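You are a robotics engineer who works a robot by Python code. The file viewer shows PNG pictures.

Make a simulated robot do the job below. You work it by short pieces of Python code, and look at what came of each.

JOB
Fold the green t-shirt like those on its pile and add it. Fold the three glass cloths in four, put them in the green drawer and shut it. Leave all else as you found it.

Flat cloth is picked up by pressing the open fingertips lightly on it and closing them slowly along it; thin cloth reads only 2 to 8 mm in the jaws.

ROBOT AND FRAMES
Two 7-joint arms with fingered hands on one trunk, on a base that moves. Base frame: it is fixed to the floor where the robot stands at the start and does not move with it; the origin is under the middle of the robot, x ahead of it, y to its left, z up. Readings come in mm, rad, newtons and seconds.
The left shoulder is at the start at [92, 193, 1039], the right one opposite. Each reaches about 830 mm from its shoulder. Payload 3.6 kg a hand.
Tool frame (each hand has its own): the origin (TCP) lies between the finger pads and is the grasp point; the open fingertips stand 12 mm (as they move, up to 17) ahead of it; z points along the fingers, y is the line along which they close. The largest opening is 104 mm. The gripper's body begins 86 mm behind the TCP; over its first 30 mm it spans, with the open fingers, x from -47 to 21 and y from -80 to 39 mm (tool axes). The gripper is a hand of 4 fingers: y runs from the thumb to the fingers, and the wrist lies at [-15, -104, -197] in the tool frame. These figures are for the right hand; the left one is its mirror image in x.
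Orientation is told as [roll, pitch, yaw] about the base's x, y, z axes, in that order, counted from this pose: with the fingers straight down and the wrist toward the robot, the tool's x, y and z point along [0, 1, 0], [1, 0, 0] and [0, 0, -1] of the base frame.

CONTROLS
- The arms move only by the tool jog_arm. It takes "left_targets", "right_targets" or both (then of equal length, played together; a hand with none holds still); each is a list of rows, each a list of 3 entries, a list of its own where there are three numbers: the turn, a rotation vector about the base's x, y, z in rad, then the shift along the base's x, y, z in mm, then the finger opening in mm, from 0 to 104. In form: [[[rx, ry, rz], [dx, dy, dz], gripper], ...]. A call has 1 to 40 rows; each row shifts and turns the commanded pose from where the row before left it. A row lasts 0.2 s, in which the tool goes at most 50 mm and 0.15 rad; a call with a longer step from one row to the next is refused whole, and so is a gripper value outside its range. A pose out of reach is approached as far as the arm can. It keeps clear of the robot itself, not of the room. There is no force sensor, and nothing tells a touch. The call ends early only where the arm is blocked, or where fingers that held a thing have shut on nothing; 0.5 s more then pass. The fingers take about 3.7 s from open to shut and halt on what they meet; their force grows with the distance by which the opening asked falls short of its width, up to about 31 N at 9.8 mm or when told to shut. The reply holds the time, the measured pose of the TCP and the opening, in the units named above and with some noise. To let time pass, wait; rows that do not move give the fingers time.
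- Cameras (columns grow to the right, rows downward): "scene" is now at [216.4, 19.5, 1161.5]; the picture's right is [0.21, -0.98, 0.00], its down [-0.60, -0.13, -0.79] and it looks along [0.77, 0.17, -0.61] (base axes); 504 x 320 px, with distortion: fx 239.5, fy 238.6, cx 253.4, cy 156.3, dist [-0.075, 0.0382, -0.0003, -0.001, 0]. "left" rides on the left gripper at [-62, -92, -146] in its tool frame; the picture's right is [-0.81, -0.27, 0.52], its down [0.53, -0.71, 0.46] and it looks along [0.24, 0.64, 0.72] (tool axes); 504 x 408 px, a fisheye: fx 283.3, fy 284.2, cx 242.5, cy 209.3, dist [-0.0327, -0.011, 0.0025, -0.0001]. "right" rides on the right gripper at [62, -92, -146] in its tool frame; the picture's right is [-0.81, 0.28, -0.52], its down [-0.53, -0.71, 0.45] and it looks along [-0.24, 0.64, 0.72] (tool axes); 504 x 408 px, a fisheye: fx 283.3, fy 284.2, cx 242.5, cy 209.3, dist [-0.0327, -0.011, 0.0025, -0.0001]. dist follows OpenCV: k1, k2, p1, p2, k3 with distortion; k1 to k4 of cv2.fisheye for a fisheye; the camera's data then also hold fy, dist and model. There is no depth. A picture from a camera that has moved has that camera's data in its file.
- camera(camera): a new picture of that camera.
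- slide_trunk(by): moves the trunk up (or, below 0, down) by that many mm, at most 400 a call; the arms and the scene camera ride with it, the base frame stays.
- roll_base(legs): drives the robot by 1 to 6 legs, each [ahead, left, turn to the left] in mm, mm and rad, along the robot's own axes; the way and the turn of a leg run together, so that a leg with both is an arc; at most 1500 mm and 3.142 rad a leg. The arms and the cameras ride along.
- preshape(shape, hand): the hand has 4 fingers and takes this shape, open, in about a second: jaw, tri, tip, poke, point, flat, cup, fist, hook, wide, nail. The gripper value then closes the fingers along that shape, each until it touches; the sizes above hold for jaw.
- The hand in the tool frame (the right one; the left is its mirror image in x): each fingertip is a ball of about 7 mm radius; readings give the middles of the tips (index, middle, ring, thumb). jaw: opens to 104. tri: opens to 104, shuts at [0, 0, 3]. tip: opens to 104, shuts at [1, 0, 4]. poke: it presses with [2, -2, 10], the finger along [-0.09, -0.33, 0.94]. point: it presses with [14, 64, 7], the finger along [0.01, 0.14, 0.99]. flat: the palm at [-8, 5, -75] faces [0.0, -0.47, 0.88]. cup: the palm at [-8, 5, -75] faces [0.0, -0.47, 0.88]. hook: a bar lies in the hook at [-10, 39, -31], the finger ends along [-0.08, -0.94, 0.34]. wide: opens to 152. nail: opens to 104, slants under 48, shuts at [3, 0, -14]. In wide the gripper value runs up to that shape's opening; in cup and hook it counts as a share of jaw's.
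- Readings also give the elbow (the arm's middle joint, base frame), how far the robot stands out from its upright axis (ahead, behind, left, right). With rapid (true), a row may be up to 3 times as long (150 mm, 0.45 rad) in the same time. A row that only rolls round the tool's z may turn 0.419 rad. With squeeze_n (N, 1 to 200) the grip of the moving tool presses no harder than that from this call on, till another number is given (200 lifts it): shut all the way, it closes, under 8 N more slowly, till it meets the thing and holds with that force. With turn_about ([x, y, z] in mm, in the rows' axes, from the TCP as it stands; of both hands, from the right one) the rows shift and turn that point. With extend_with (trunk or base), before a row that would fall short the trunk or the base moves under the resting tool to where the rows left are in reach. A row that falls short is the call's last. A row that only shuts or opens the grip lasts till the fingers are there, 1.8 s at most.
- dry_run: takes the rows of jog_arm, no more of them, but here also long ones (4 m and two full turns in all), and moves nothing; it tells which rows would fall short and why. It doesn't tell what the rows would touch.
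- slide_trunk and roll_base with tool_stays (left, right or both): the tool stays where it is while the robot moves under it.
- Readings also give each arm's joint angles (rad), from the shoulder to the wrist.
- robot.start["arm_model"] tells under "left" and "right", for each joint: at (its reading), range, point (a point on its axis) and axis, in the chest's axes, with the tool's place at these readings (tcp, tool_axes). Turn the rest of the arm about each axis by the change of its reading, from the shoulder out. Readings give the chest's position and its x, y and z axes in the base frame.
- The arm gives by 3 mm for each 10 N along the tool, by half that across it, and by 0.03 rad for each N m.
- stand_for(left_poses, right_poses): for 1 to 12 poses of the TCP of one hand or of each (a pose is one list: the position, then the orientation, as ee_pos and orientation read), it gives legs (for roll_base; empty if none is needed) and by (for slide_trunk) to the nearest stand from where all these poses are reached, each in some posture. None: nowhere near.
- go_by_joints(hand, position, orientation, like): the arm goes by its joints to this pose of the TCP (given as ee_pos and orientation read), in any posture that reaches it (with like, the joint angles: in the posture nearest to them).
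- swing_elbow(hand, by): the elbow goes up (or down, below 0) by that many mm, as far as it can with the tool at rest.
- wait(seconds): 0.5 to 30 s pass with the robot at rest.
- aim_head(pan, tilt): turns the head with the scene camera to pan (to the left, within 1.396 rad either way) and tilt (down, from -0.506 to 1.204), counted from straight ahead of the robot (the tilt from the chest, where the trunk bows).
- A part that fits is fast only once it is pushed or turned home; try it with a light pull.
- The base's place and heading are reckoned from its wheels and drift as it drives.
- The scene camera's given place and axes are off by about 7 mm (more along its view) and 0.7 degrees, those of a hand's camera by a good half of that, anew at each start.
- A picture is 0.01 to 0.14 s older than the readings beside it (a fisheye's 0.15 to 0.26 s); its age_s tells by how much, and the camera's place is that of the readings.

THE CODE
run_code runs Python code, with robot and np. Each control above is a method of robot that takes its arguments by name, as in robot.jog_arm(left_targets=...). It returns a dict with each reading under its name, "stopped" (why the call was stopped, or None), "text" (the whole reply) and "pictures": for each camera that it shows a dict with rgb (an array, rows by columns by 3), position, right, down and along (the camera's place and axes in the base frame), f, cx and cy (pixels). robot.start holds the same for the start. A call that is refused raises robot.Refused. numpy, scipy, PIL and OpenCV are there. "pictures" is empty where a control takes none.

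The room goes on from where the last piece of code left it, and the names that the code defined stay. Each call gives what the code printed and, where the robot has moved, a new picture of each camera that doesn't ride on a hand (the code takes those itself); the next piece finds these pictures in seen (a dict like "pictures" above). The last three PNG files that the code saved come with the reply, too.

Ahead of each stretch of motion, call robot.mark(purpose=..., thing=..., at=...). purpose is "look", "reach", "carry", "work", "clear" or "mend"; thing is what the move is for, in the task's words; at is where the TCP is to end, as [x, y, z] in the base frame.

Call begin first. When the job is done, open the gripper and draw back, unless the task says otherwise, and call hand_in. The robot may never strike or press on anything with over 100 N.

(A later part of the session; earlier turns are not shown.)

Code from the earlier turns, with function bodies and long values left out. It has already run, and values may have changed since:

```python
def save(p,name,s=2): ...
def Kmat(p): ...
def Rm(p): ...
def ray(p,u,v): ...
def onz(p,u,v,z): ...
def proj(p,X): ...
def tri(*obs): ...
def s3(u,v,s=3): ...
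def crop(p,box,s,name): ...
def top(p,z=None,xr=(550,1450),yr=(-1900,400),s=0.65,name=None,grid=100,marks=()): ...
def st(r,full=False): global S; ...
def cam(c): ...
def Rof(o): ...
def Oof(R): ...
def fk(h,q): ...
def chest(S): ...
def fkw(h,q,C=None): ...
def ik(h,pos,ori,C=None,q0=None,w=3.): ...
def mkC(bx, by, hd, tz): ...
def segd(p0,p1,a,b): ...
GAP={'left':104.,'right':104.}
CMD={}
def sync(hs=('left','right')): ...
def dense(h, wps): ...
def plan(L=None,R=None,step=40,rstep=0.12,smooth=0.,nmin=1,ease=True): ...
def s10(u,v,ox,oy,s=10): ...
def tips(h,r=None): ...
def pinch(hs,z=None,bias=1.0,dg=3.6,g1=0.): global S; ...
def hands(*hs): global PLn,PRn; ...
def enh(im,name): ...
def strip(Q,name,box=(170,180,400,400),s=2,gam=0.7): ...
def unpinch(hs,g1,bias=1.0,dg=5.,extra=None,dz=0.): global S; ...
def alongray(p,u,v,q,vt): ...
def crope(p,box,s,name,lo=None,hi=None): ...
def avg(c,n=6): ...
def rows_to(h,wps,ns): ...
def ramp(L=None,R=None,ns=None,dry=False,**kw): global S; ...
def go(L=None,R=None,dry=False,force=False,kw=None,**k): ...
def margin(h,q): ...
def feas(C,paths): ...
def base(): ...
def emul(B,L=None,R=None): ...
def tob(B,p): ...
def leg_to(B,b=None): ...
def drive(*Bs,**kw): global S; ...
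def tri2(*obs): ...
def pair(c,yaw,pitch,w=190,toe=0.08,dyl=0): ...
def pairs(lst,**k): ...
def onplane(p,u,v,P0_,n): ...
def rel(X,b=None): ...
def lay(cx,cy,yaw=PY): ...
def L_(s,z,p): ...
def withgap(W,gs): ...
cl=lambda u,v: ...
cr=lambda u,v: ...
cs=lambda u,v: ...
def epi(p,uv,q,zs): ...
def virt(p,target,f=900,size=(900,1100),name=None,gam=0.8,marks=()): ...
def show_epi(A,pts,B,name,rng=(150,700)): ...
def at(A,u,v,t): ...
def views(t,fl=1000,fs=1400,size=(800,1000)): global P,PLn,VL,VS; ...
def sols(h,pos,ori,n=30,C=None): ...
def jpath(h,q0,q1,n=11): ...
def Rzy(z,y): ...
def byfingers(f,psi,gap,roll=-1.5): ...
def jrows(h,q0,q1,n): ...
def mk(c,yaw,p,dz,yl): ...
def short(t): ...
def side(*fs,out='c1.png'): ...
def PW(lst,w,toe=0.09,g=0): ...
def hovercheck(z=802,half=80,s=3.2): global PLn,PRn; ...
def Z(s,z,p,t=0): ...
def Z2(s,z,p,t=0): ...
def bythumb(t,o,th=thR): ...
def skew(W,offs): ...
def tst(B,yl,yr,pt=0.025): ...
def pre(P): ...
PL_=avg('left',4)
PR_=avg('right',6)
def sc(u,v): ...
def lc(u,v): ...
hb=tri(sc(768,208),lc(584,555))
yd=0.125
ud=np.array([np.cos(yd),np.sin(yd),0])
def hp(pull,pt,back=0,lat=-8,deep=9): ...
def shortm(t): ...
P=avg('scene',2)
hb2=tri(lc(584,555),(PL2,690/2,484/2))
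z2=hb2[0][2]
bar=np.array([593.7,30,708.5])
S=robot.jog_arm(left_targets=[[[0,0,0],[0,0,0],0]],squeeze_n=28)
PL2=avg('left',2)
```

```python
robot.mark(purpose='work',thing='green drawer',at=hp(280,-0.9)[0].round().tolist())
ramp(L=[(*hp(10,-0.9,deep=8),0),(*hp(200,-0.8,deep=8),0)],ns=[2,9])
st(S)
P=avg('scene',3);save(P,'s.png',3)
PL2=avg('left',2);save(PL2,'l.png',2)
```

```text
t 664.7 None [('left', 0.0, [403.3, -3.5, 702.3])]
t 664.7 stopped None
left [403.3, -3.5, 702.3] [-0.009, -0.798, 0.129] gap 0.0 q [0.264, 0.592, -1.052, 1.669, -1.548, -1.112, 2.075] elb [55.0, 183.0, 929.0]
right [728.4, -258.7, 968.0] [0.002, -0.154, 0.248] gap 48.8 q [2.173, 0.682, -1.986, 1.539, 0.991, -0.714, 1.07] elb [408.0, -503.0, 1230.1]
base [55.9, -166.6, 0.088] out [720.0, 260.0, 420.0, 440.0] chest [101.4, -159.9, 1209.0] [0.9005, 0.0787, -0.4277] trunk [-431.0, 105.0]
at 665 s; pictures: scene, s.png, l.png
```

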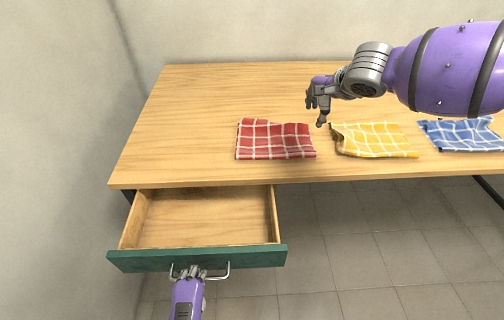

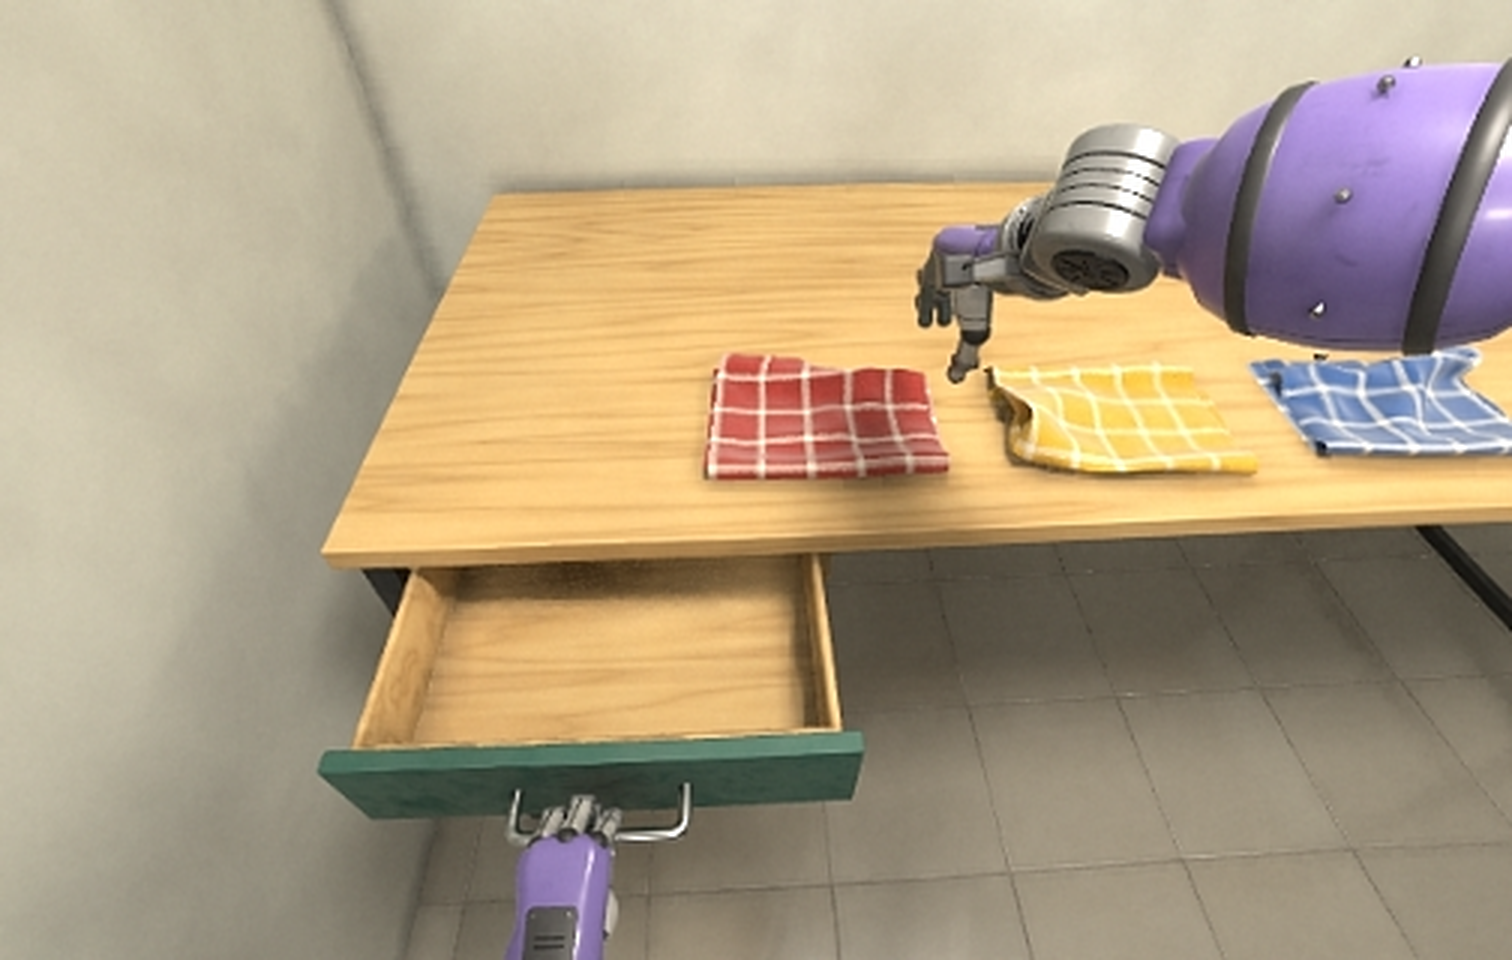

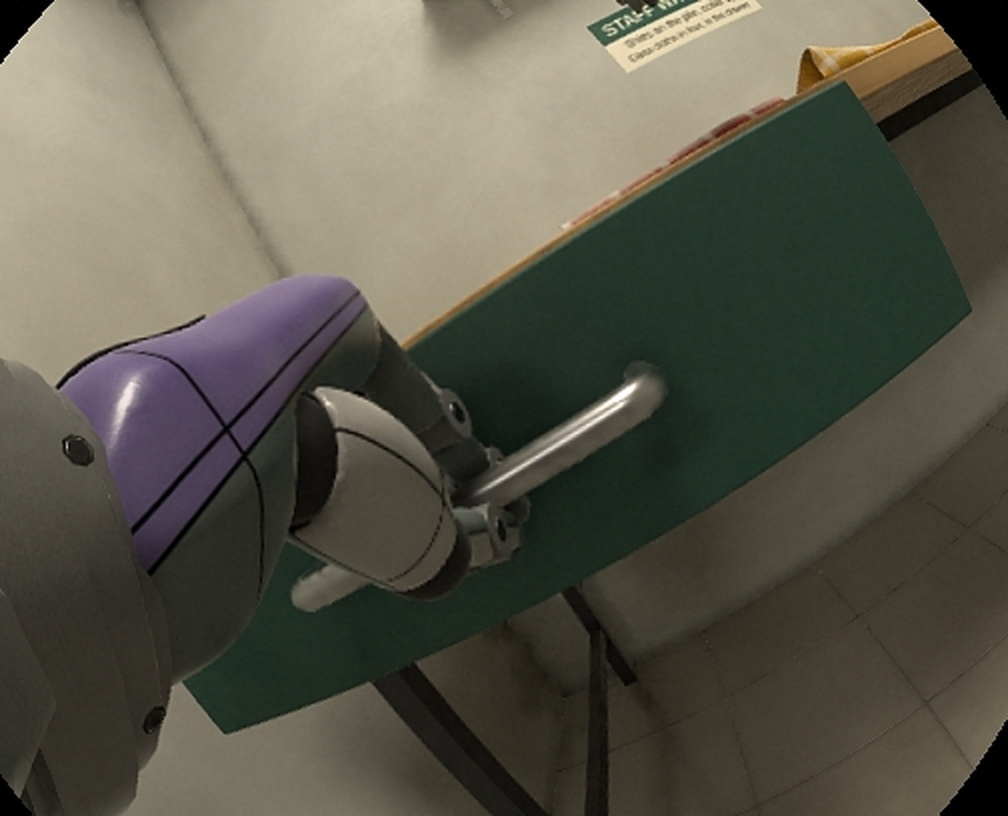

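```python
ramp(L=[(*hp(270,-0.74,deep=8),0)],ns=[5])
print(np.array(S['left_ee_pos'])-CMD['left'][0]);st(S)
P=avg('scene',3);save(P,'s.png',3)
```

```text
t 666.2 None [('left', 0.0, [333.2, -13.0, 701.5])]
[ 1.04375714 -2.07277397 -1.09225153]
t 666.2 stopped None
left [333.2, -13.0, 701.5] [-0.007, -0.738, 0.131] gap 0.0 q [0.12, 0.627, -1.086, 1.758, -1.59, -1.187, 2.051] elb [17.0, 189.0, 942.0]
right [728.7, -258.8, 968.0] [0.002, -0.154, 0.248] gap 48.8 q [2.173, 0.682, -1.986, 1.539, 0.991, -0.714, 1.07] elb [408.0, -503.0, 1230.1]
base [55.9, -166.6, 0.088] out [720.0, 260.0, 430.0, 440.0] chest [101.6, -160.0, 1209.0] [0.9004, 0.0788, -0.4278] trunk [-431.0, 105.0]
at 666 s; pictures: scene, s.png
```

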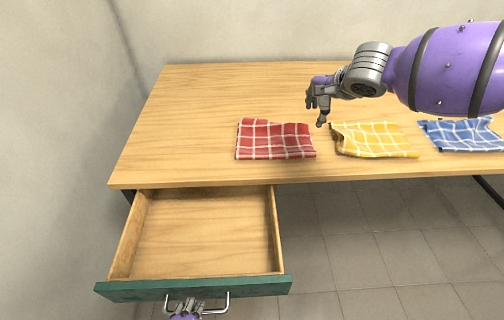

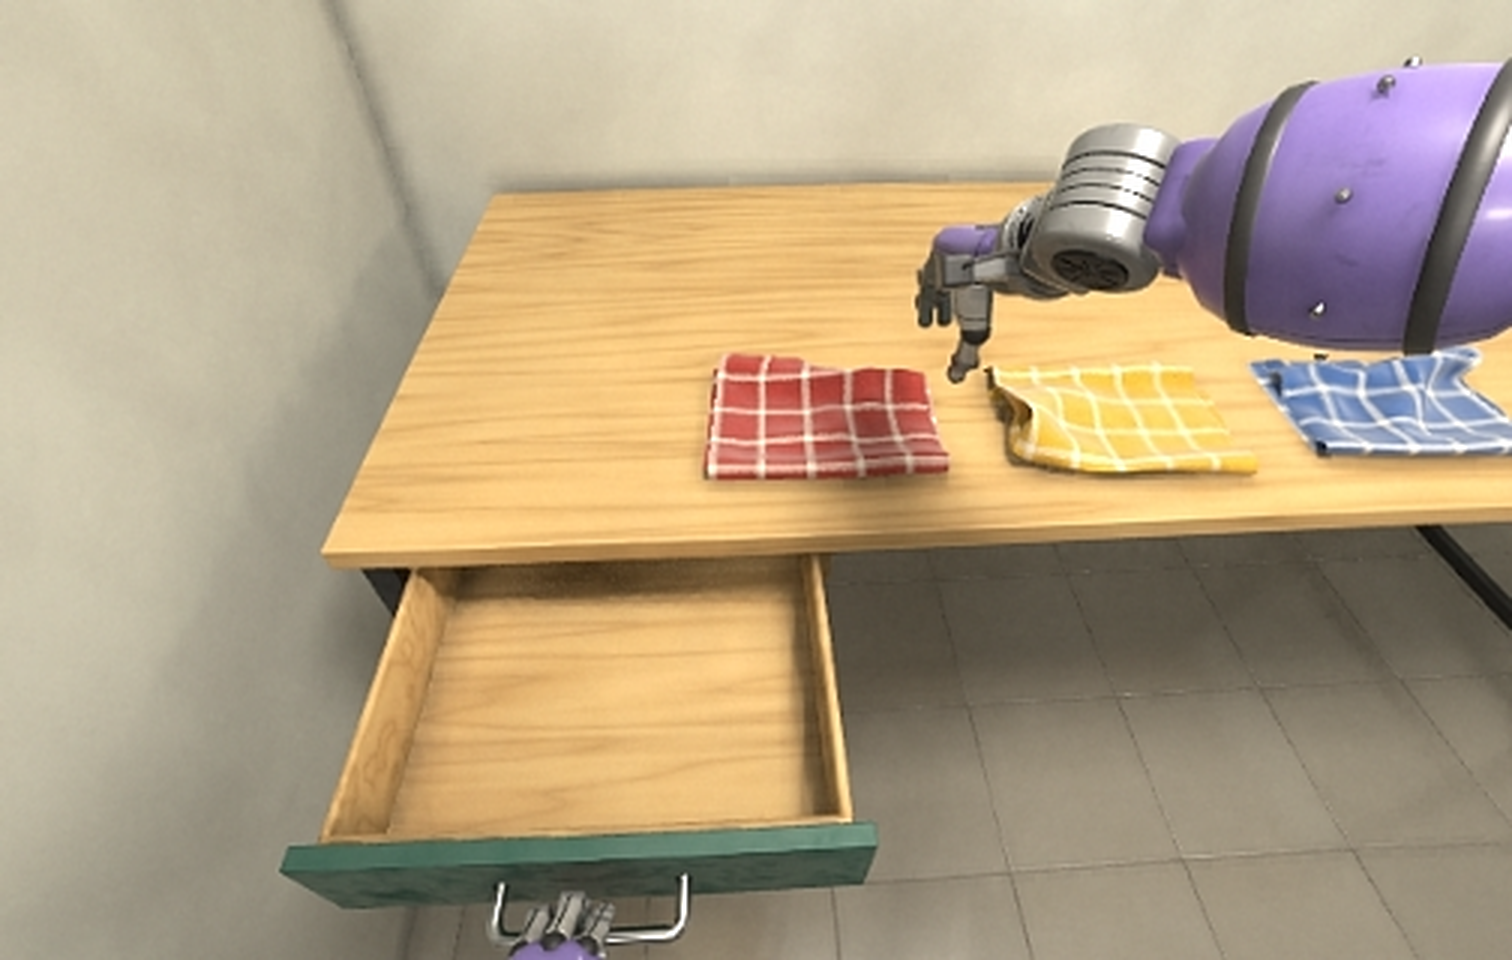

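```python
print(P['position'],P['along'])
yd=0.131; ud=np.array([np.cos(yd),np.sin(yd),0]); vd=np.array([-np.sin(yd),np.cos(yd),0])
O=np.array([659.5,-179.,0])  # closed front, right corner
def dc(X): return np.round([(X-O)@ud,(X-O)@vd,X[2]],1)
for nm,uv,z in(('frontTL',(290,848),760),('frontTR',(876,823),760),('frontTL near',(281,868),760),('frontTR near',(878,844),760),('rimL front',(331,838),750),('rimR front',(840,817),750),('rimL back',(420,570),750),('rimR back',(810,556),750)):
    print(nm,dc(onz(P,uv[0]/3-.33,uv[1]/3-.33,z)))
for z in(660,668,676):
    print(z,[dc(onz(P,uv[0]/3-.33,uv[1]/3-.33,z)) for uv in((388,832),(455,600),(805,817),(792,600))])
print('table edge',dc(np.array([628.7,-58.7,801])),dc(np.array([584.2,284,801])))
def D(a,b,z): return O+a*ud+b*vd+[0,0,z]
for B in([56,-166.6,0.088],[0,-166,0.088],[-30,-120,0.11]):
    W=pairs([(D(-30,180,900),yd,-0.45),(D(-40,180,830),yd,-0.45),(D(-110,180,755),yd,-0.25),(D(-195,180,690),yd,0.0)],w=172,toe=0.09)
    print(B,shortm(emul(B,L=[((400,0,880),[0,-0.4,0.1])]+W['L'],R=W['R'])) if 0 else '')
print(W)
```

```text
[ 226.6 -149.2 1315.3] [ 0.6939  0.0603 -0.7175]
frontTL [-256.4  421.9  760. ]
frontTR [-254.6   -6.3  760. ]
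frontTL near [-269.7  422.9  760. ]
frontTR near [-269.3   -5.5  760. ]
rimL front [-247.3  399.9  750. ]
rimR front [-245.7   18.6  750. ]
rimL back [  0.9 401.5 750. ]
rimR back [  2.4  19.1 750. ]
660 [array([-215.4,  401.4,  660. ]), array([ 26.4, 401.1, 660. ]), array([-215.6,   38.5,  660. ]), array([ 11.8,  33.4, 660. ])]
668 [array([-218. ,  397.6,  668. ]), array([ 20.9, 397.3, 668. ]), array([-218.2,   39. ,  668. ]), array([  6.4,  34. , 668. ])]
676 [array([-220.5,  393.7,  676. ]), array([ 15.3, 393.5, 676. ]), array([-220.7,   39.6,  676. ]), array([  1.1,  34.6, 676. ])]
table edge [-14.8 123.3 801. ] [-14.2 468.9 801. ]
[56, -166.6, 0.088] 
[0, -166, 0.088] 
[-30, -120, 0.11] 
{'L': [(array([595.01062697,  80.80207999, 900.        ]), [0, -0.45, 0.04100000000000001]), (array([585.09630933,  79.49582359, 830.        ]), [0, -0.45, 0.04100000000000001]), (array([515.69608587,  70.35202883, 755.        ]), [0, -0.25, 0.04100000000000001]), (array([431.42438594,  59.24884947, 690.        ]), [0, 0.0, 0.04100000000000001])], 'R': [(array([617.47823697, -89.72418339, 900.        ]), [0, -0.45, 0.221]), (array([607.56391933, -91.03043978, 830.        ]), [0, -0.45, 0.221]), (array([ 538.16369586, -100.17423455,  755.        ]), [0, -0.25, 0.221]), (array([ 453.89199594, -111.27741391,  690.        ]), [0, 0.0, 0.221])]}
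at 666 s; pictures: none, as the robot has not moved
```

```python
c=CMD['left'][0].copy()
ramp(L=[(c-ud*40-vd*2,[0,-0.68,yd],0)],ns=[4])
print(np.array(S['left_ee_pos'])-CMD['left'][0]);st(S)
P=avg('scene',3);save(P,'s.png',2)
print(dc(onz(P,0,0,760)))
```

```text
t 667.3 None [('left', 0.0, [294.8, -18.5, 700.8])]
[ 2.03977641 -0.36488486 -1.79225153]
t 667.3 stopped None
left [294.8, -18.5, 700.8] [-0.007, -0.682, 0.134] gap 0.0 q [0.059, 0.648, -1.124, 1.806, -1.581, -1.232, 2.023] elb [1.0, 193.0, 950.0]
right [728.6, -258.4, 968.1] [0.0, -0.154, 0.248] gap 48.8 q [2.173, 0.682, -1.986, 1.539, 0.991, -0.714, 1.07] elb [408.0, -503.0, 1230.1]
base [56.0, -166.5, 0.088] out [720.0, 260.0, 430.0, 440.0] chest [101.5, -159.6, 1208.9] [0.9004, 0.0787, -0.4279] trunk [-431.0, 105.0]
[2263.5 2338.6  760. ]
at 667 s; pictures: scene, s.png
```

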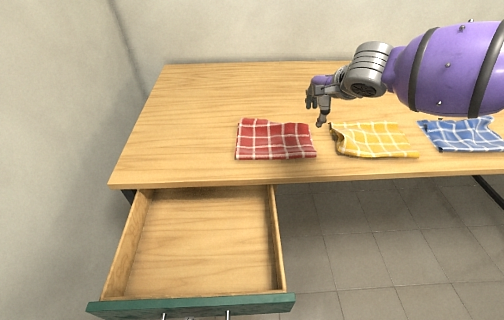

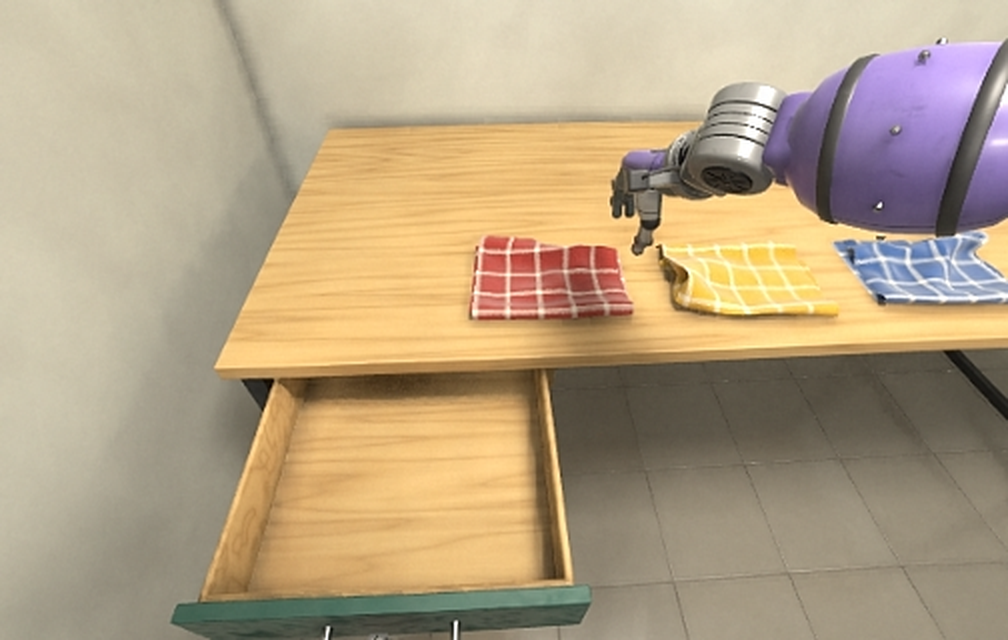

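```python
top(PL_,808,(660,920),(-320,0),2.4,'a.png',grid=20);top(PR_,808,(660,920),(-320,0),2.4,'b.png',grid=20);side('a.png','b.png')
robot.mark(purpose='clear',thing='green drawer handle',at=[275,-20,800])
c,Rc=CMD['left'];zt=Rc[:,2]
yr=0.115;ur=np.array([np.cos(yr),np.sin(yr),0]);cr=np.array([714,-169,0.])+ur*20
Wr=withgap(pairs([(cr+[0,0,842],yr,-0.1)],w=172,toe=0.08),[50])
Lw=[(c-zt*4,Rc,34),(c-zt*40,Rc,38),((300,-15,830),[0,-0.55,0.12],42),((520,-50,900),[0,-0.3,0.08],48),(Wr['L'][0][0]+[-25,0,40],[0,-0.14,0.04],50),Wr['L'][0]]
Rw=[(CMD['right'][0],CMD['right'][1],50)]*3+[(CMD['right'][0]+[0,0,-40],[0,-0.13,0.22],50),(Wr['R'][0][0]+[0,0,40],[0,-0.11,0.2],50),Wr['R'][0]]
ramp(L=Lw,R=Rw,ns=[4,2,4,6,5,3],dry=True)
```

```text
DRY: every row is in reach
left fingertips at the last pose, as now bent (base frame): [[730.0, -88.0, 838.0], [723.0, -71.0, 842.0], [721.0, -54.0, 843.0], [721.0, -82.0, 841.0]]
right fingertips at the last pose, as now bent (base frame): [[773.0, -241.0, 841.0], [777.0, -257.0, 841.0], [780.0, -273.0, 845.0], [711.0, -259.0, 835.0]]
at 667 s; pictures: scene, c1.png
```

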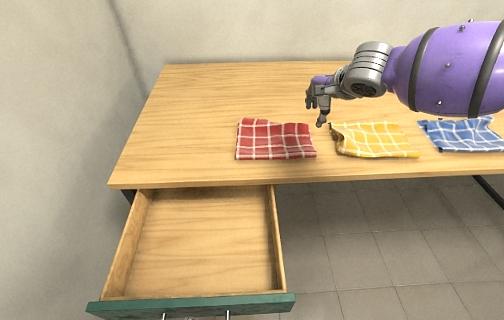

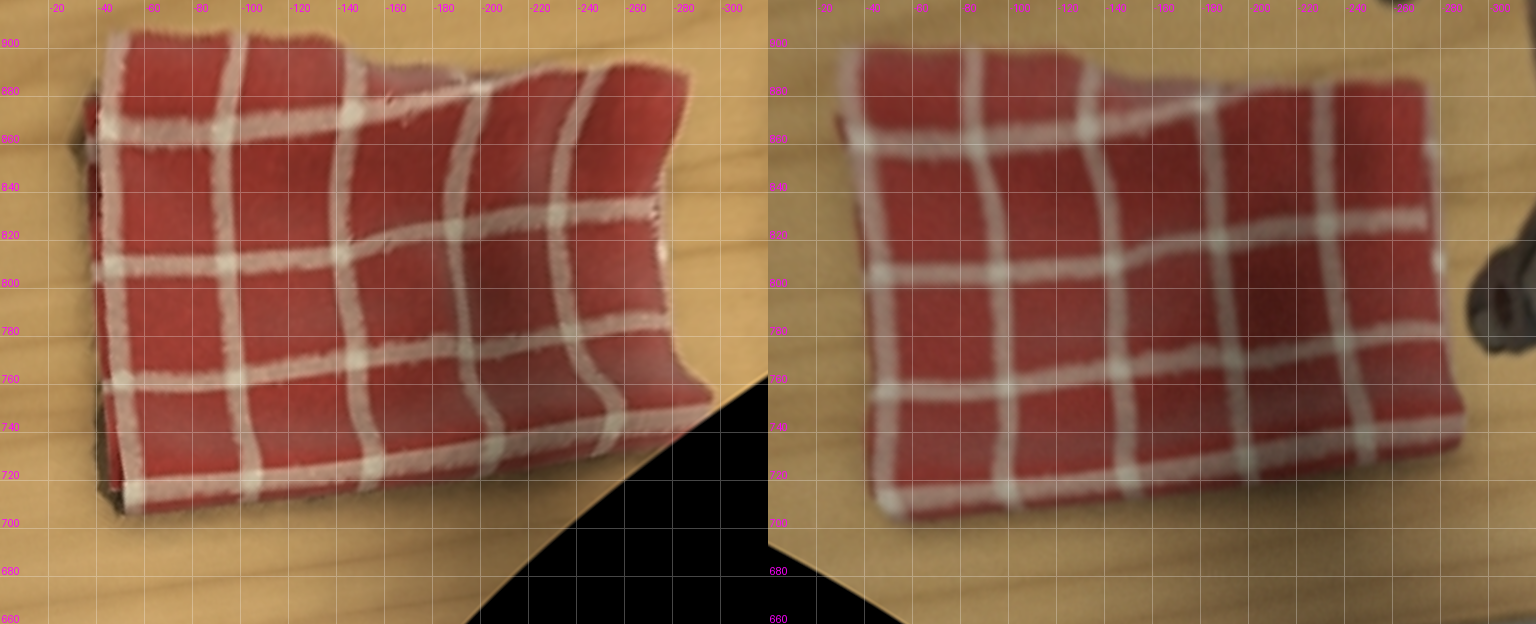

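```python
cr=np.array([716,-165,0.])+ur*20
Wr=withgap(pairs([(cr+[0,0,842],yr,-0.1)],w=172,toe=0.08),[50])
ramp(L=Lw[:2],ns=[4,2])
robot.mark(purpose='reach',thing='red glass cloth',at=[736,-163,812])
Lw=[((300,-15,830),[0,-0.55,0.12],42),((520,-50,900),[0,-0.3,0.08],48),(Wr['L'][0][0]+[-25,0,40],[0,-0.14,0.04],50),Wr['L'][0]]
Rw=[(CMD['right'][0],CMD['right'][1],50),(CMD['right'][0]+[0,0,-40],[0,-0.13,0.22],50),(Wr['R'][0][0]+[0,0,40],[0,-0.11,0.2],50),Wr['R'][0]]
ramp(L=Lw,R=Rw,ns=[3,6,5,3],squeeze_n=15)
hovercheck(z=806,half=70,s=3.8);print(tips('left'),tips('right'));st(S)
```

```text
t 668.9 None [('left', 36.5, [267.7, -21.3, 733.2])]
t 672.8 None [('left', 49.0, [726.0, -78.1, 842.3]), ('right', 48.8, [745.9, -248.3, 841.2])]
[[758.3 -82.6 841.5]
 [757.  -66.  841.6]
 [756.8 -50.2 845.5]
 [693.2 -79.8 834.7]] [[ 776.7 -236.7  839.9]
 [ 779.2 -252.8  840. ]
 [ 782.4 -268.7  843.9]
 [ 714.  -254.4  834.5]]
t 672.8 stopped None
left [726.0, -78.1, 842.3] [-0.002, -0.103, 0.037] gap 49.0 q [1.253, 0.077, -0.705, 1.134, 0.14, -1.114, 0.607] elb [343.0, 60.0, 1001.0]
right [745.9, -248.3, 841.2] [0.002, -0.103, 0.194] gap 48.8 q [1.913, 0.503, -2.007, 1.227, 0.864, -0.585, 1.178] elb [429.0, -452.0, 1159.0]
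base [56.0, -166.5, 0.088] out [740.0, 260.0, 270.0, 400.0] chest [101.2, -159.6, 1208.6] [0.9003, 0.0786, -0.4281] trunk [-431.0, 105.0]
at 673 s; pictures: scene, c1.png
```

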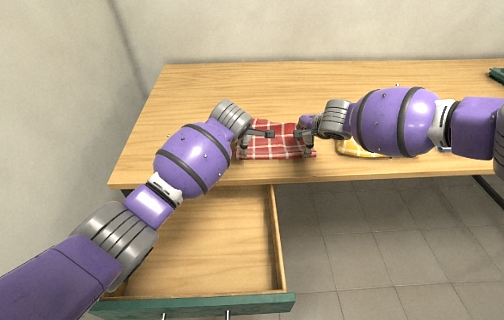

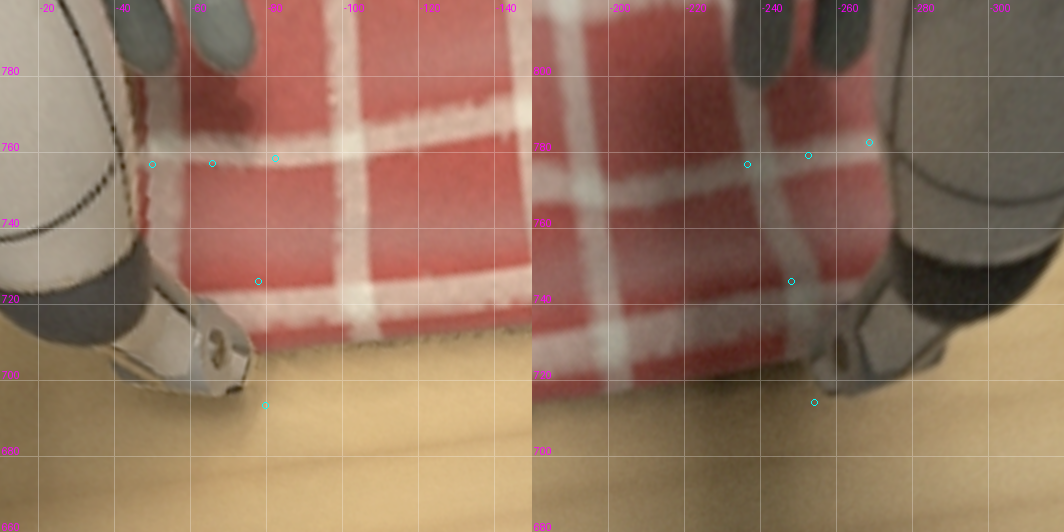

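```python
pl_=CMD['left'][0]+ur*3;pr_=CMD['right'][0].copy();pl_[2]=pr_[2]=814
ramp(L=[(pl_+[0,0,8],CMD['left'][1],50),(pl_,CMD['left'][1],50)],R=[(pr_+[0,0,8],CMD['right'][1],50),(pr_,CMD['right'][1],50)],ns=[2,2])
pinch(['left','right'],z=813.5,bias=1,dg=3.6)
hands()
```

```text
t 674.0 None [('left', 49.2, [728.7, -77.0, 815.6]), ('right', 49.0, [745.9, -248.2, 815.8])]
t 677.5 None [('left', 13.0, [752.4, -75.6, 815.1]), ('right', 9.5, [768.5, -243.5, 815.8])]
at 677 s; pictures: scene, left.png, right.png
```

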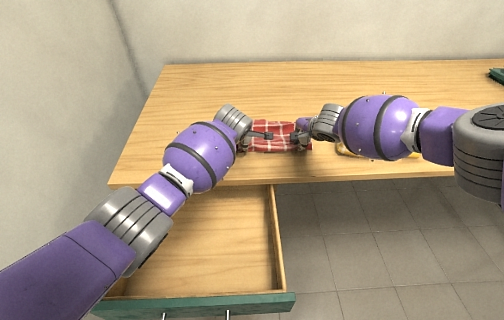

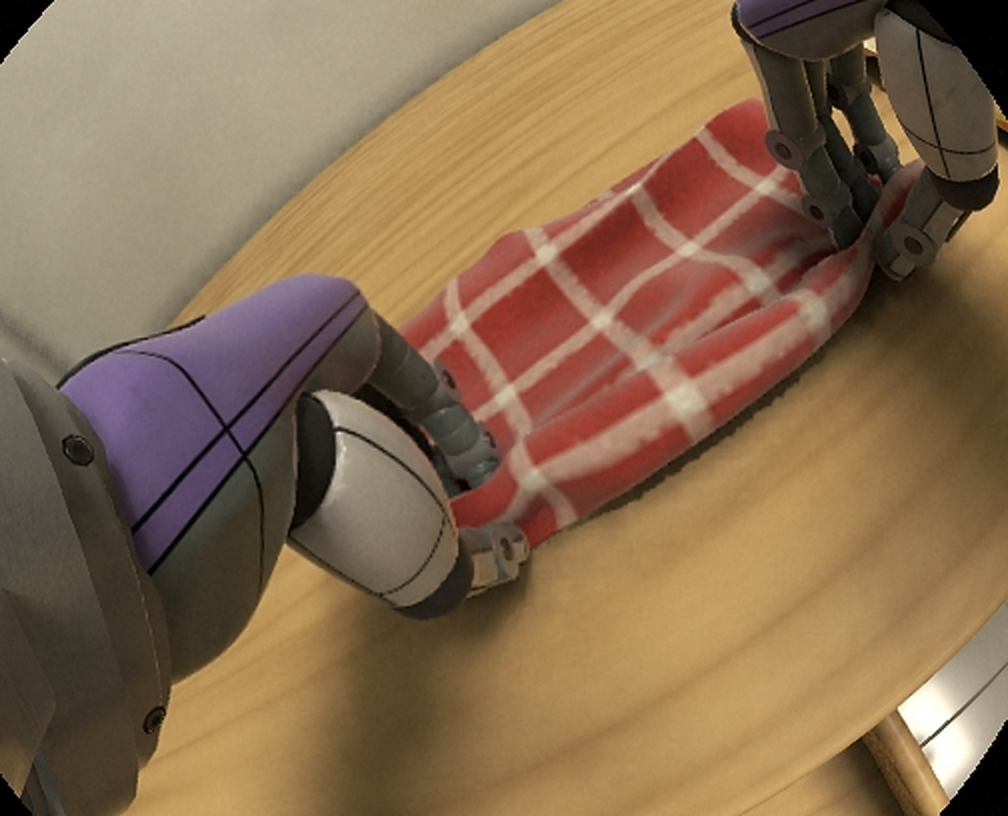

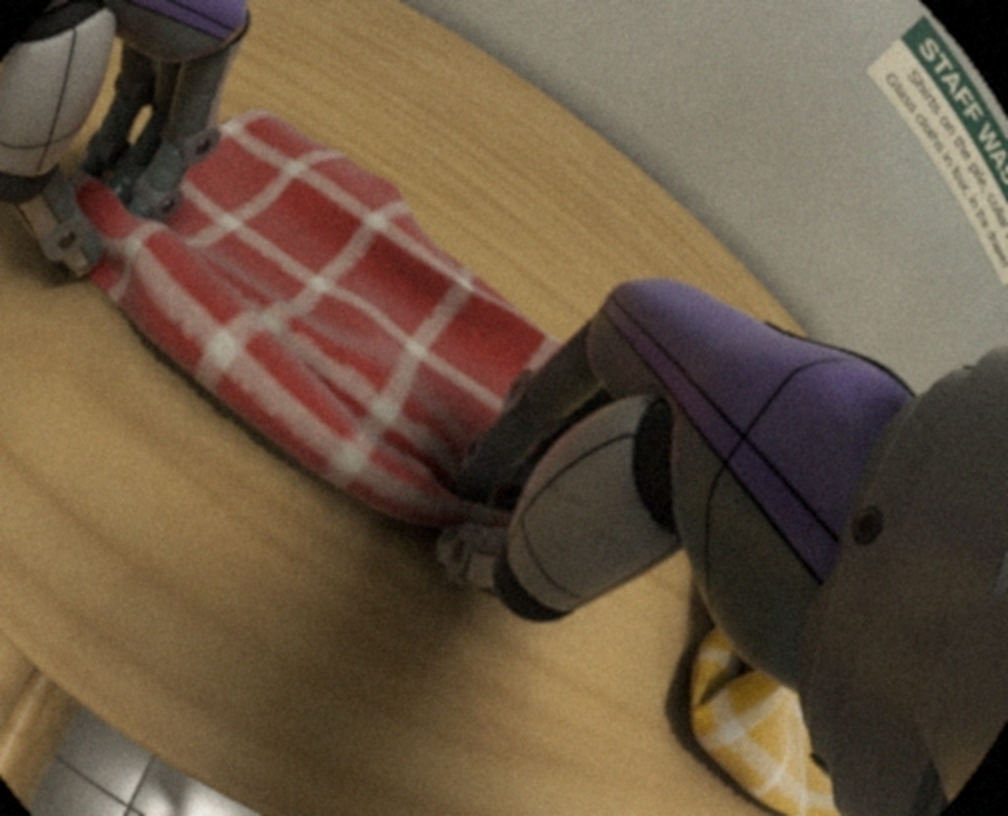

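```python
pl=CMD['left'][0].copy();pr=CMD['right'][0].copy();c0=(pl+pr)/2;w2=np.linalg.norm(pl-pr);y0=np.arctan2(*(pl-pr)[:2]*[-1,1]);print(c0,w2,y0)
bb=185
lift=[(c0+[3,0,28],y0,-0.13),(c0+[0,12,105],y0,-0.25),((705,-95,985),yd,-0.35)]
over=[(D(-40,bb-15,985),yd,-0.35),(D(-48,bb,930),yd,-0.35),(D(-48,bb,850),yd,-0.35)]
lay=[(D(-62,bb,816),yd,-0.33),(D(-95,bb,790),yd,-0.3),(D(-143,bb,756),yd,-0.22),(D(-182,bb,718),yd,-0.1),(D(-203,bb,690),yd,0.0)]
W=PW(lift+over+lay,w2,toe=0.08)
print(shortm(emul(base(),L=[(a,b) for a,b,_ in W['L']],R=[(a,b) for a,b,_ in W['R']])))
go(**W,dry=True,step=22)
```

```text
[ 760.5118482  -159.85845179  813.5       ] 168.28951545017108 0.09717263324236078
every row is in reach
rows 34 every row is in reach
left fingertips at the last pose, as now bent (base frame): [[435.0, 56.0, 687.0], [434.0, 72.0, 688.0], [431.0, 89.0, 690.0], [414.0, 59.0, 689.0]]
right fingertips at the last pose, as now bent (base frame): [[454.0, -98.0, 686.0], [458.0, -115.0, 687.0], [459.0, -132.0, 689.0], [437.0, -106.0, 689.0]]
at 677 s; pictures: scene
```

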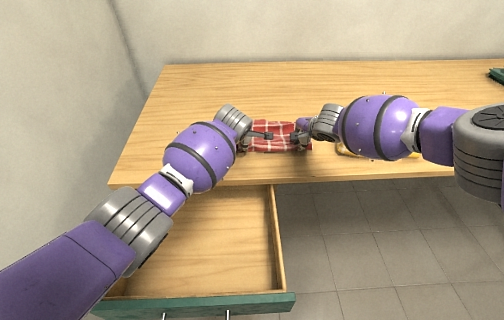

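```python
bb=195
robot.mark(purpose='carry',thing='red glass cloth',at=D(-203,bb,690).round().tolist())
over=[(D(-30,bb-25,985),yd,-0.35),(D(-50,bb,940),yd,-0.35),(D(-50,bb,875),yd,-0.35)]
go(**PW(lift+over,w2,toe=0.08),step=22)
st(S)
P=avg('scene',3)
virt(P,D(-50,bb,760),f=1100,size=(1000,800),name='s.png')
hands()
```

```text
t 682.3 rows 22 err {'left': [0.2, 0.7, -0.2], 'right': [0.8, -1.1, -0.8]} gaps 12.8 6.2
t 682.3 stopped None
left [573.7, 91.9, 874.8] [0.0, -0.349, 0.052] gap 12.8 q [0.628, 0.693, -0.407, 2.068, 0.161, -1.045, 0.682] elb [157.0, 230.0, 961.0]
right [596.2, -76.7, 874.2] [0.0, -0.349, 0.208] gap 6.2 q [1.848, 0.304, -1.963, 1.82, 0.239, -1.297, 1.85] elb [440.0, -391.0, 1138.0]
base [56.0, -166.5, 0.088] out [580.0, 260.0, 460.0, 320.0] chest [101.3, -159.5, 1208.3] [0.9001, 0.0786, -0.4286] trunk [-431.0, 105.0]
at 683 s; pictures: scene, s.png, left.png, right.png
```

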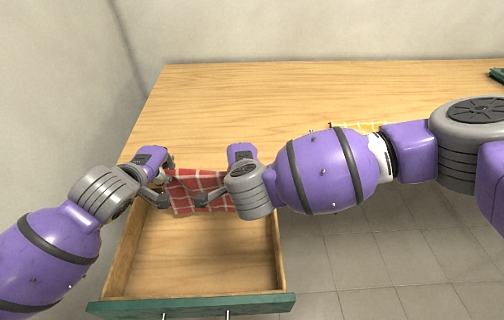

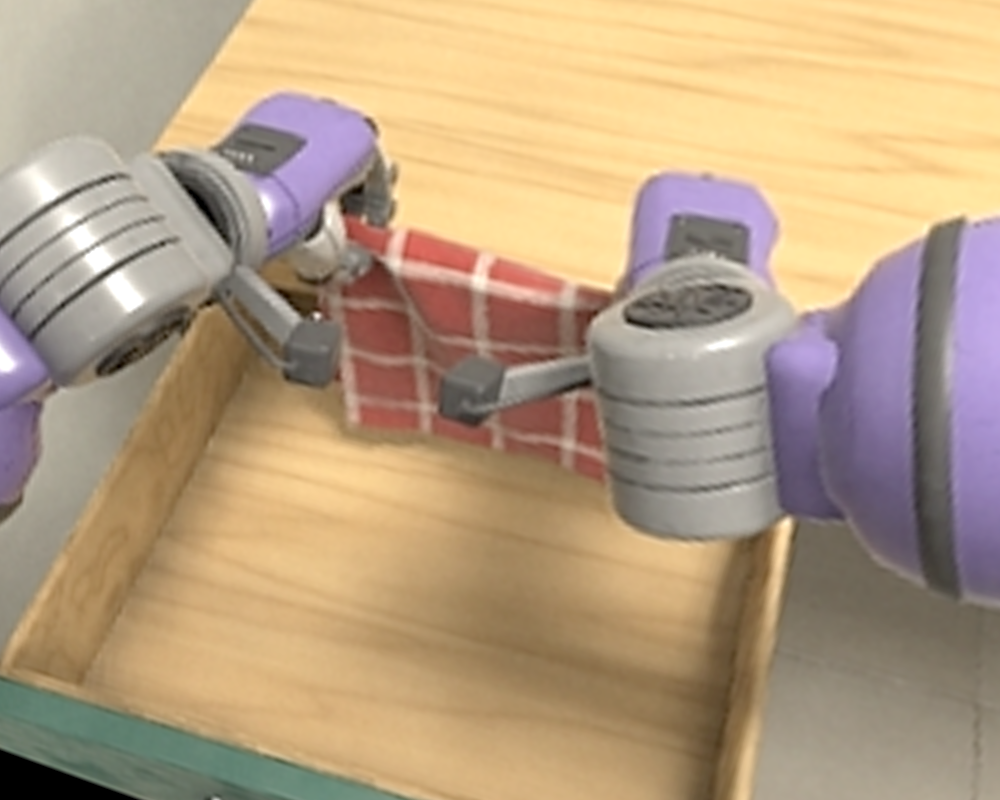

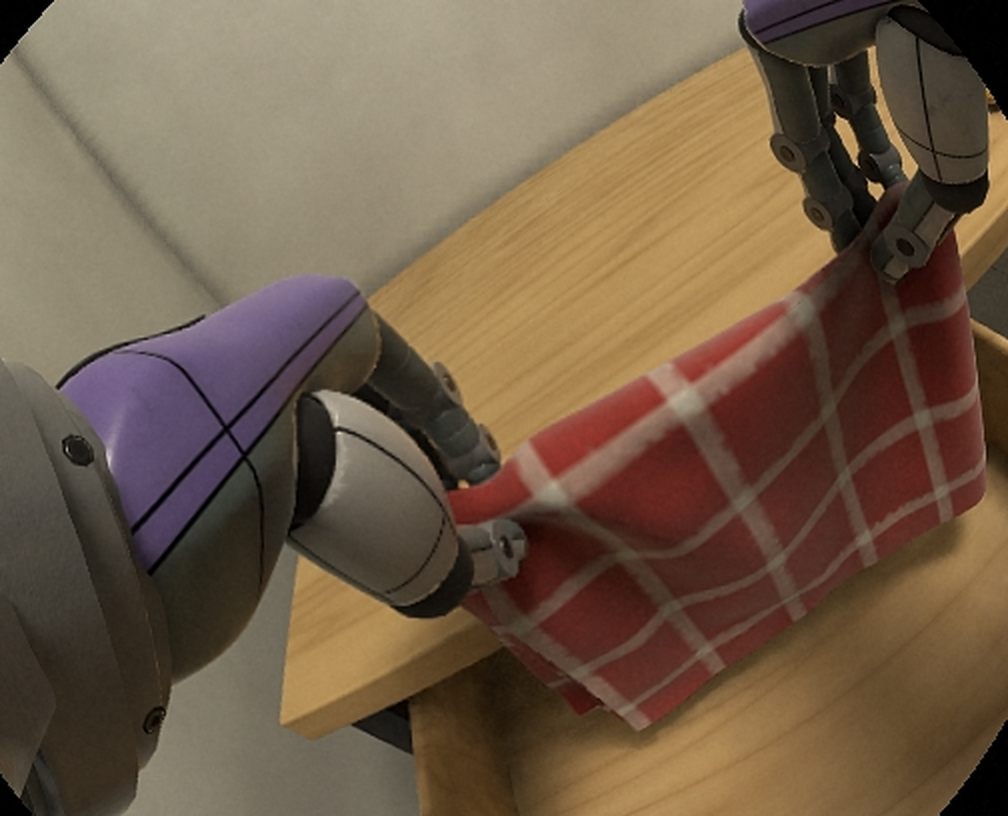

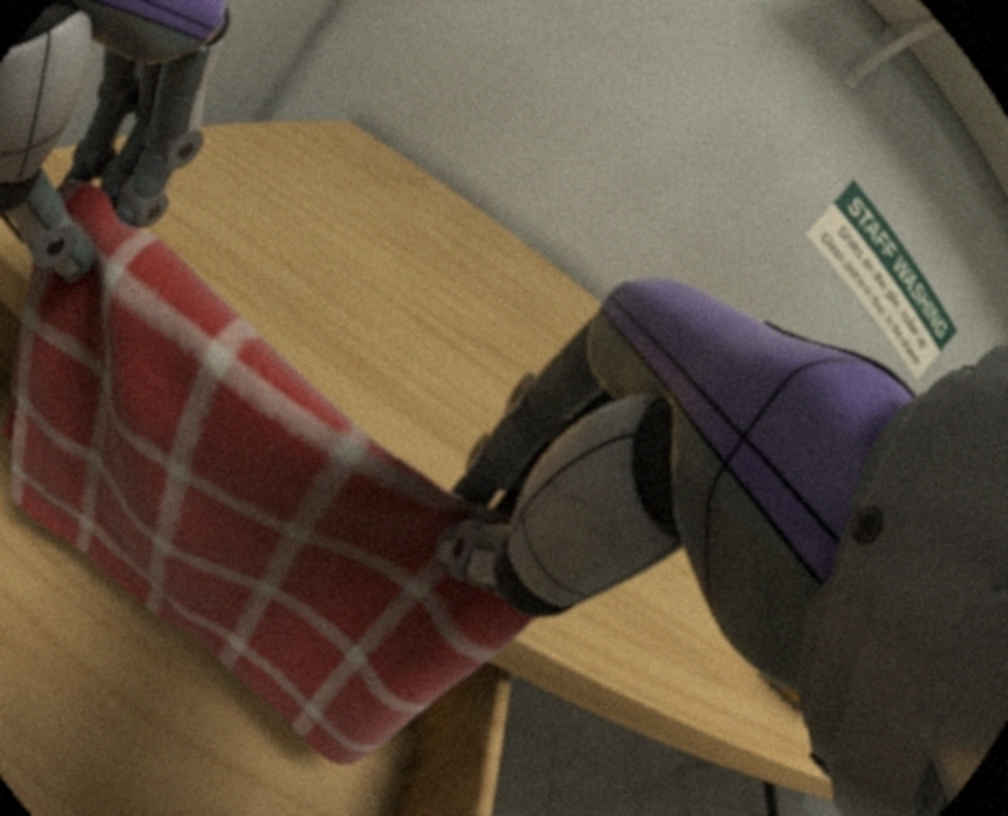

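```python
PL_=avg('left',2);PR_=avg('right',2)
for a,b in(((640,730),(18,503)),((944,521),(300,733)),((800,620),(153,611))):
    X,e=tri((PL_,a[0]/2,a[1]/2),(PR_,b[0]/2,b[1]/2));print(dc(X),e)
```

```text
[-49.  306.4 687.2] [0.3, 0.3]
[-61.  100.4 695.6] [1.5, 1.5]
[-49.7 200.2 699.6] [0.3, 0.3]
at 683 s; pictures: none, as the robot has not moved
```

```python
lay=[(D(-60,bb,848),yd,-0.34),(D(-100,bb,818),yd,-0.3),(D(-150,bb,776),yd,-0.22),(D(-190,bb,728),yd,-0.12),(D(-208,bb,692),yd,-0.04)]
go(**PW(lay,w2,toe=0.08),step=18)
st(S)
P=avg('scene',2)
hands()
```

```text
t 686.6 rows 15 err {'left': [0.3, 0.0, 0.6], 'right': [0.7, -0.8, 0.9]} gaps 12.8 6.2
t 686.6 stopped None
left [417.1, 70.6, 692.6] [0.0, -0.045, 0.052] gap 12.8 q [0.211, 0.667, -0.471, 1.99, -0.019, -0.897, 0.78] elb [54.0, 213.0, 947.0]
right [439.5, -97.1, 692.9] [0.005, -0.044, 0.213] gap 6.2 q [1.503, 0.232, -2.135, 1.758, 0.157, -1.297, 2.005] elb [401.0, -374.0, 1035.0]
base [56.0, -166.5, 0.088] out [440.0, 260.0, 450.0, 310.0] chest [101.0, -159.7, 1208.4] [0.9002, 0.0786, -0.4283] trunk [-431.0, 105.0]
at 687 s; pictures: scene, left.png, right.png
```

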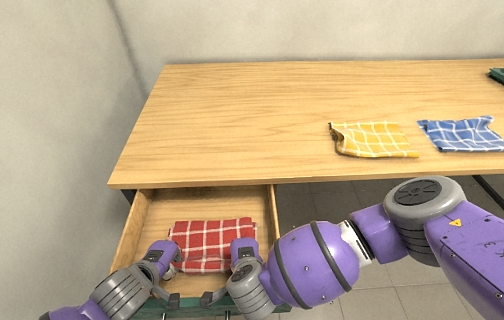

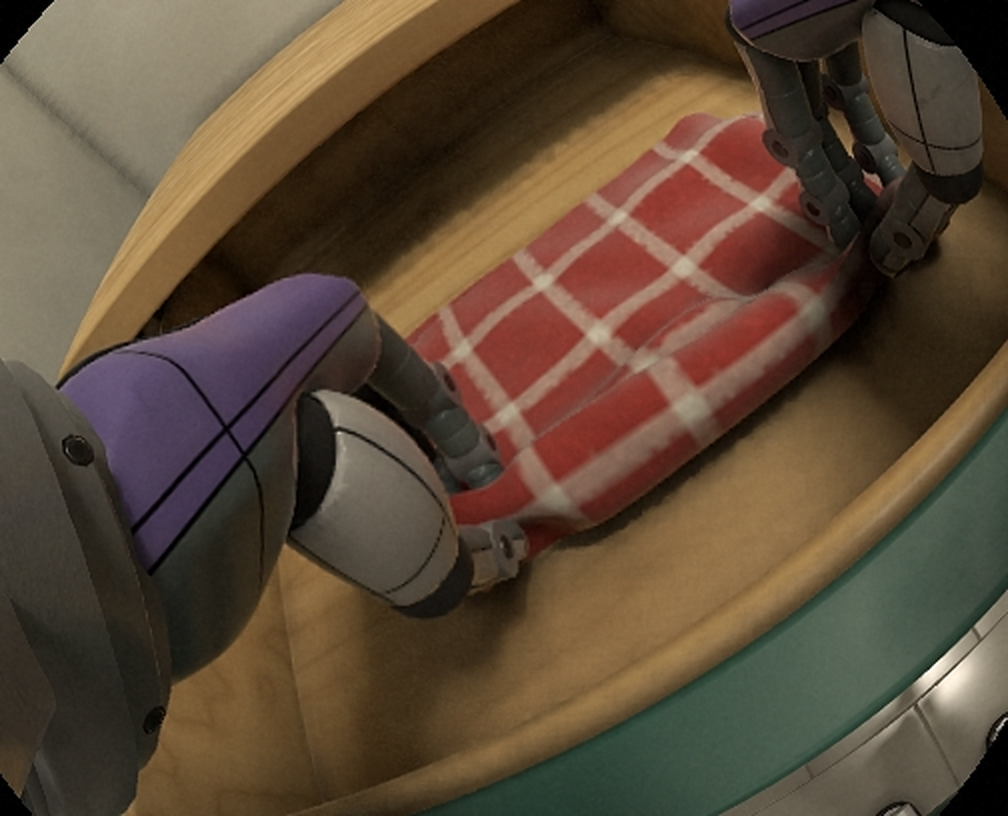

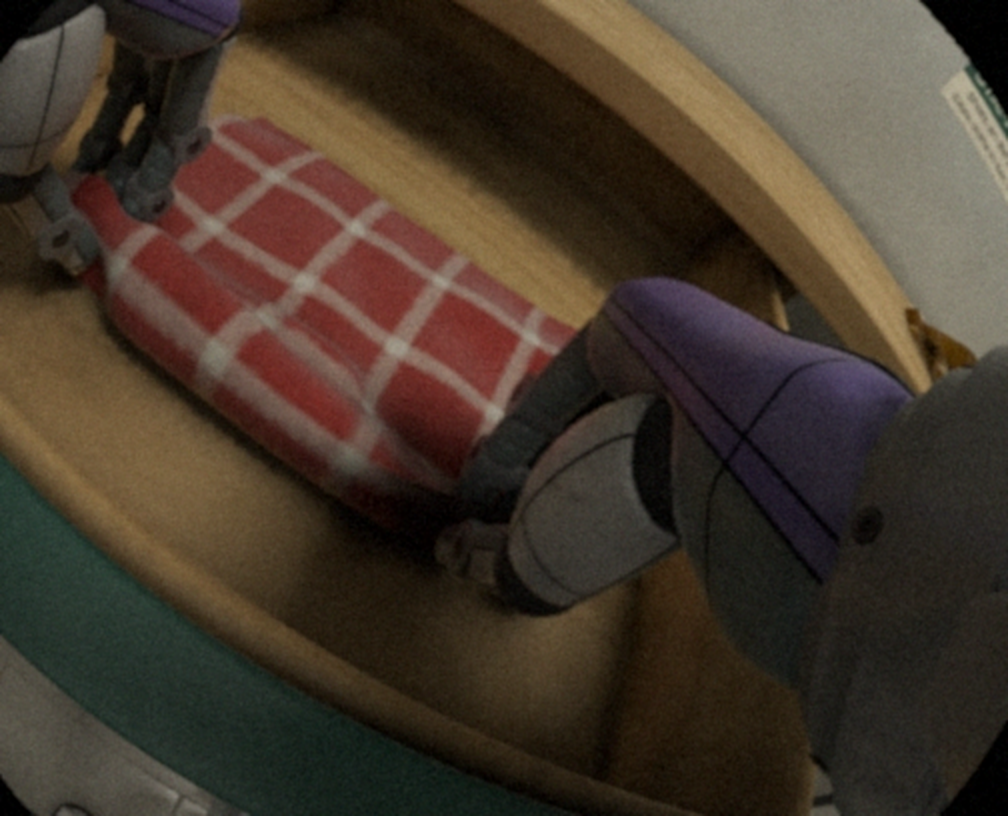

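```python
robot.mark(purpose='clear',thing='red glass cloth',at=D(-120,bb-60,900).round().tolist())
W=withgap(pairs([(D(-218,bb,693),yd,0.02),(D(-214,bb,740),yd,0.0)],w=w2,toe=0.08),[46,48])
ramp(**W,ns=[7,3])
b=base();hv=[(D(-170,bb-20,850),yd,-0.08),(tob(b,(590,0,885)),0.1,-0.12)]
go(**withgap(pairs(hv,w=172,toe=0.08),[50,50]),step=32)
P=avg('scene',3);save(P,'s.png',3)
top(P,680,(330,680),(-230,260),1.8,'t.png',grid=50)
```

```text
t 689.1 None [('left', 46.2, [410.9, 69.9, 739.4]), ('right', 48.0, [432.8, -98.5, 739.3])]
t 692.1 rows 12 err {'left': [0.4, 0.5, -0.2], 'right': [0.7, -1.9, -0.8]} gaps 48.8 49.5
at 692 s; pictures: scene, s.png, t.png
```

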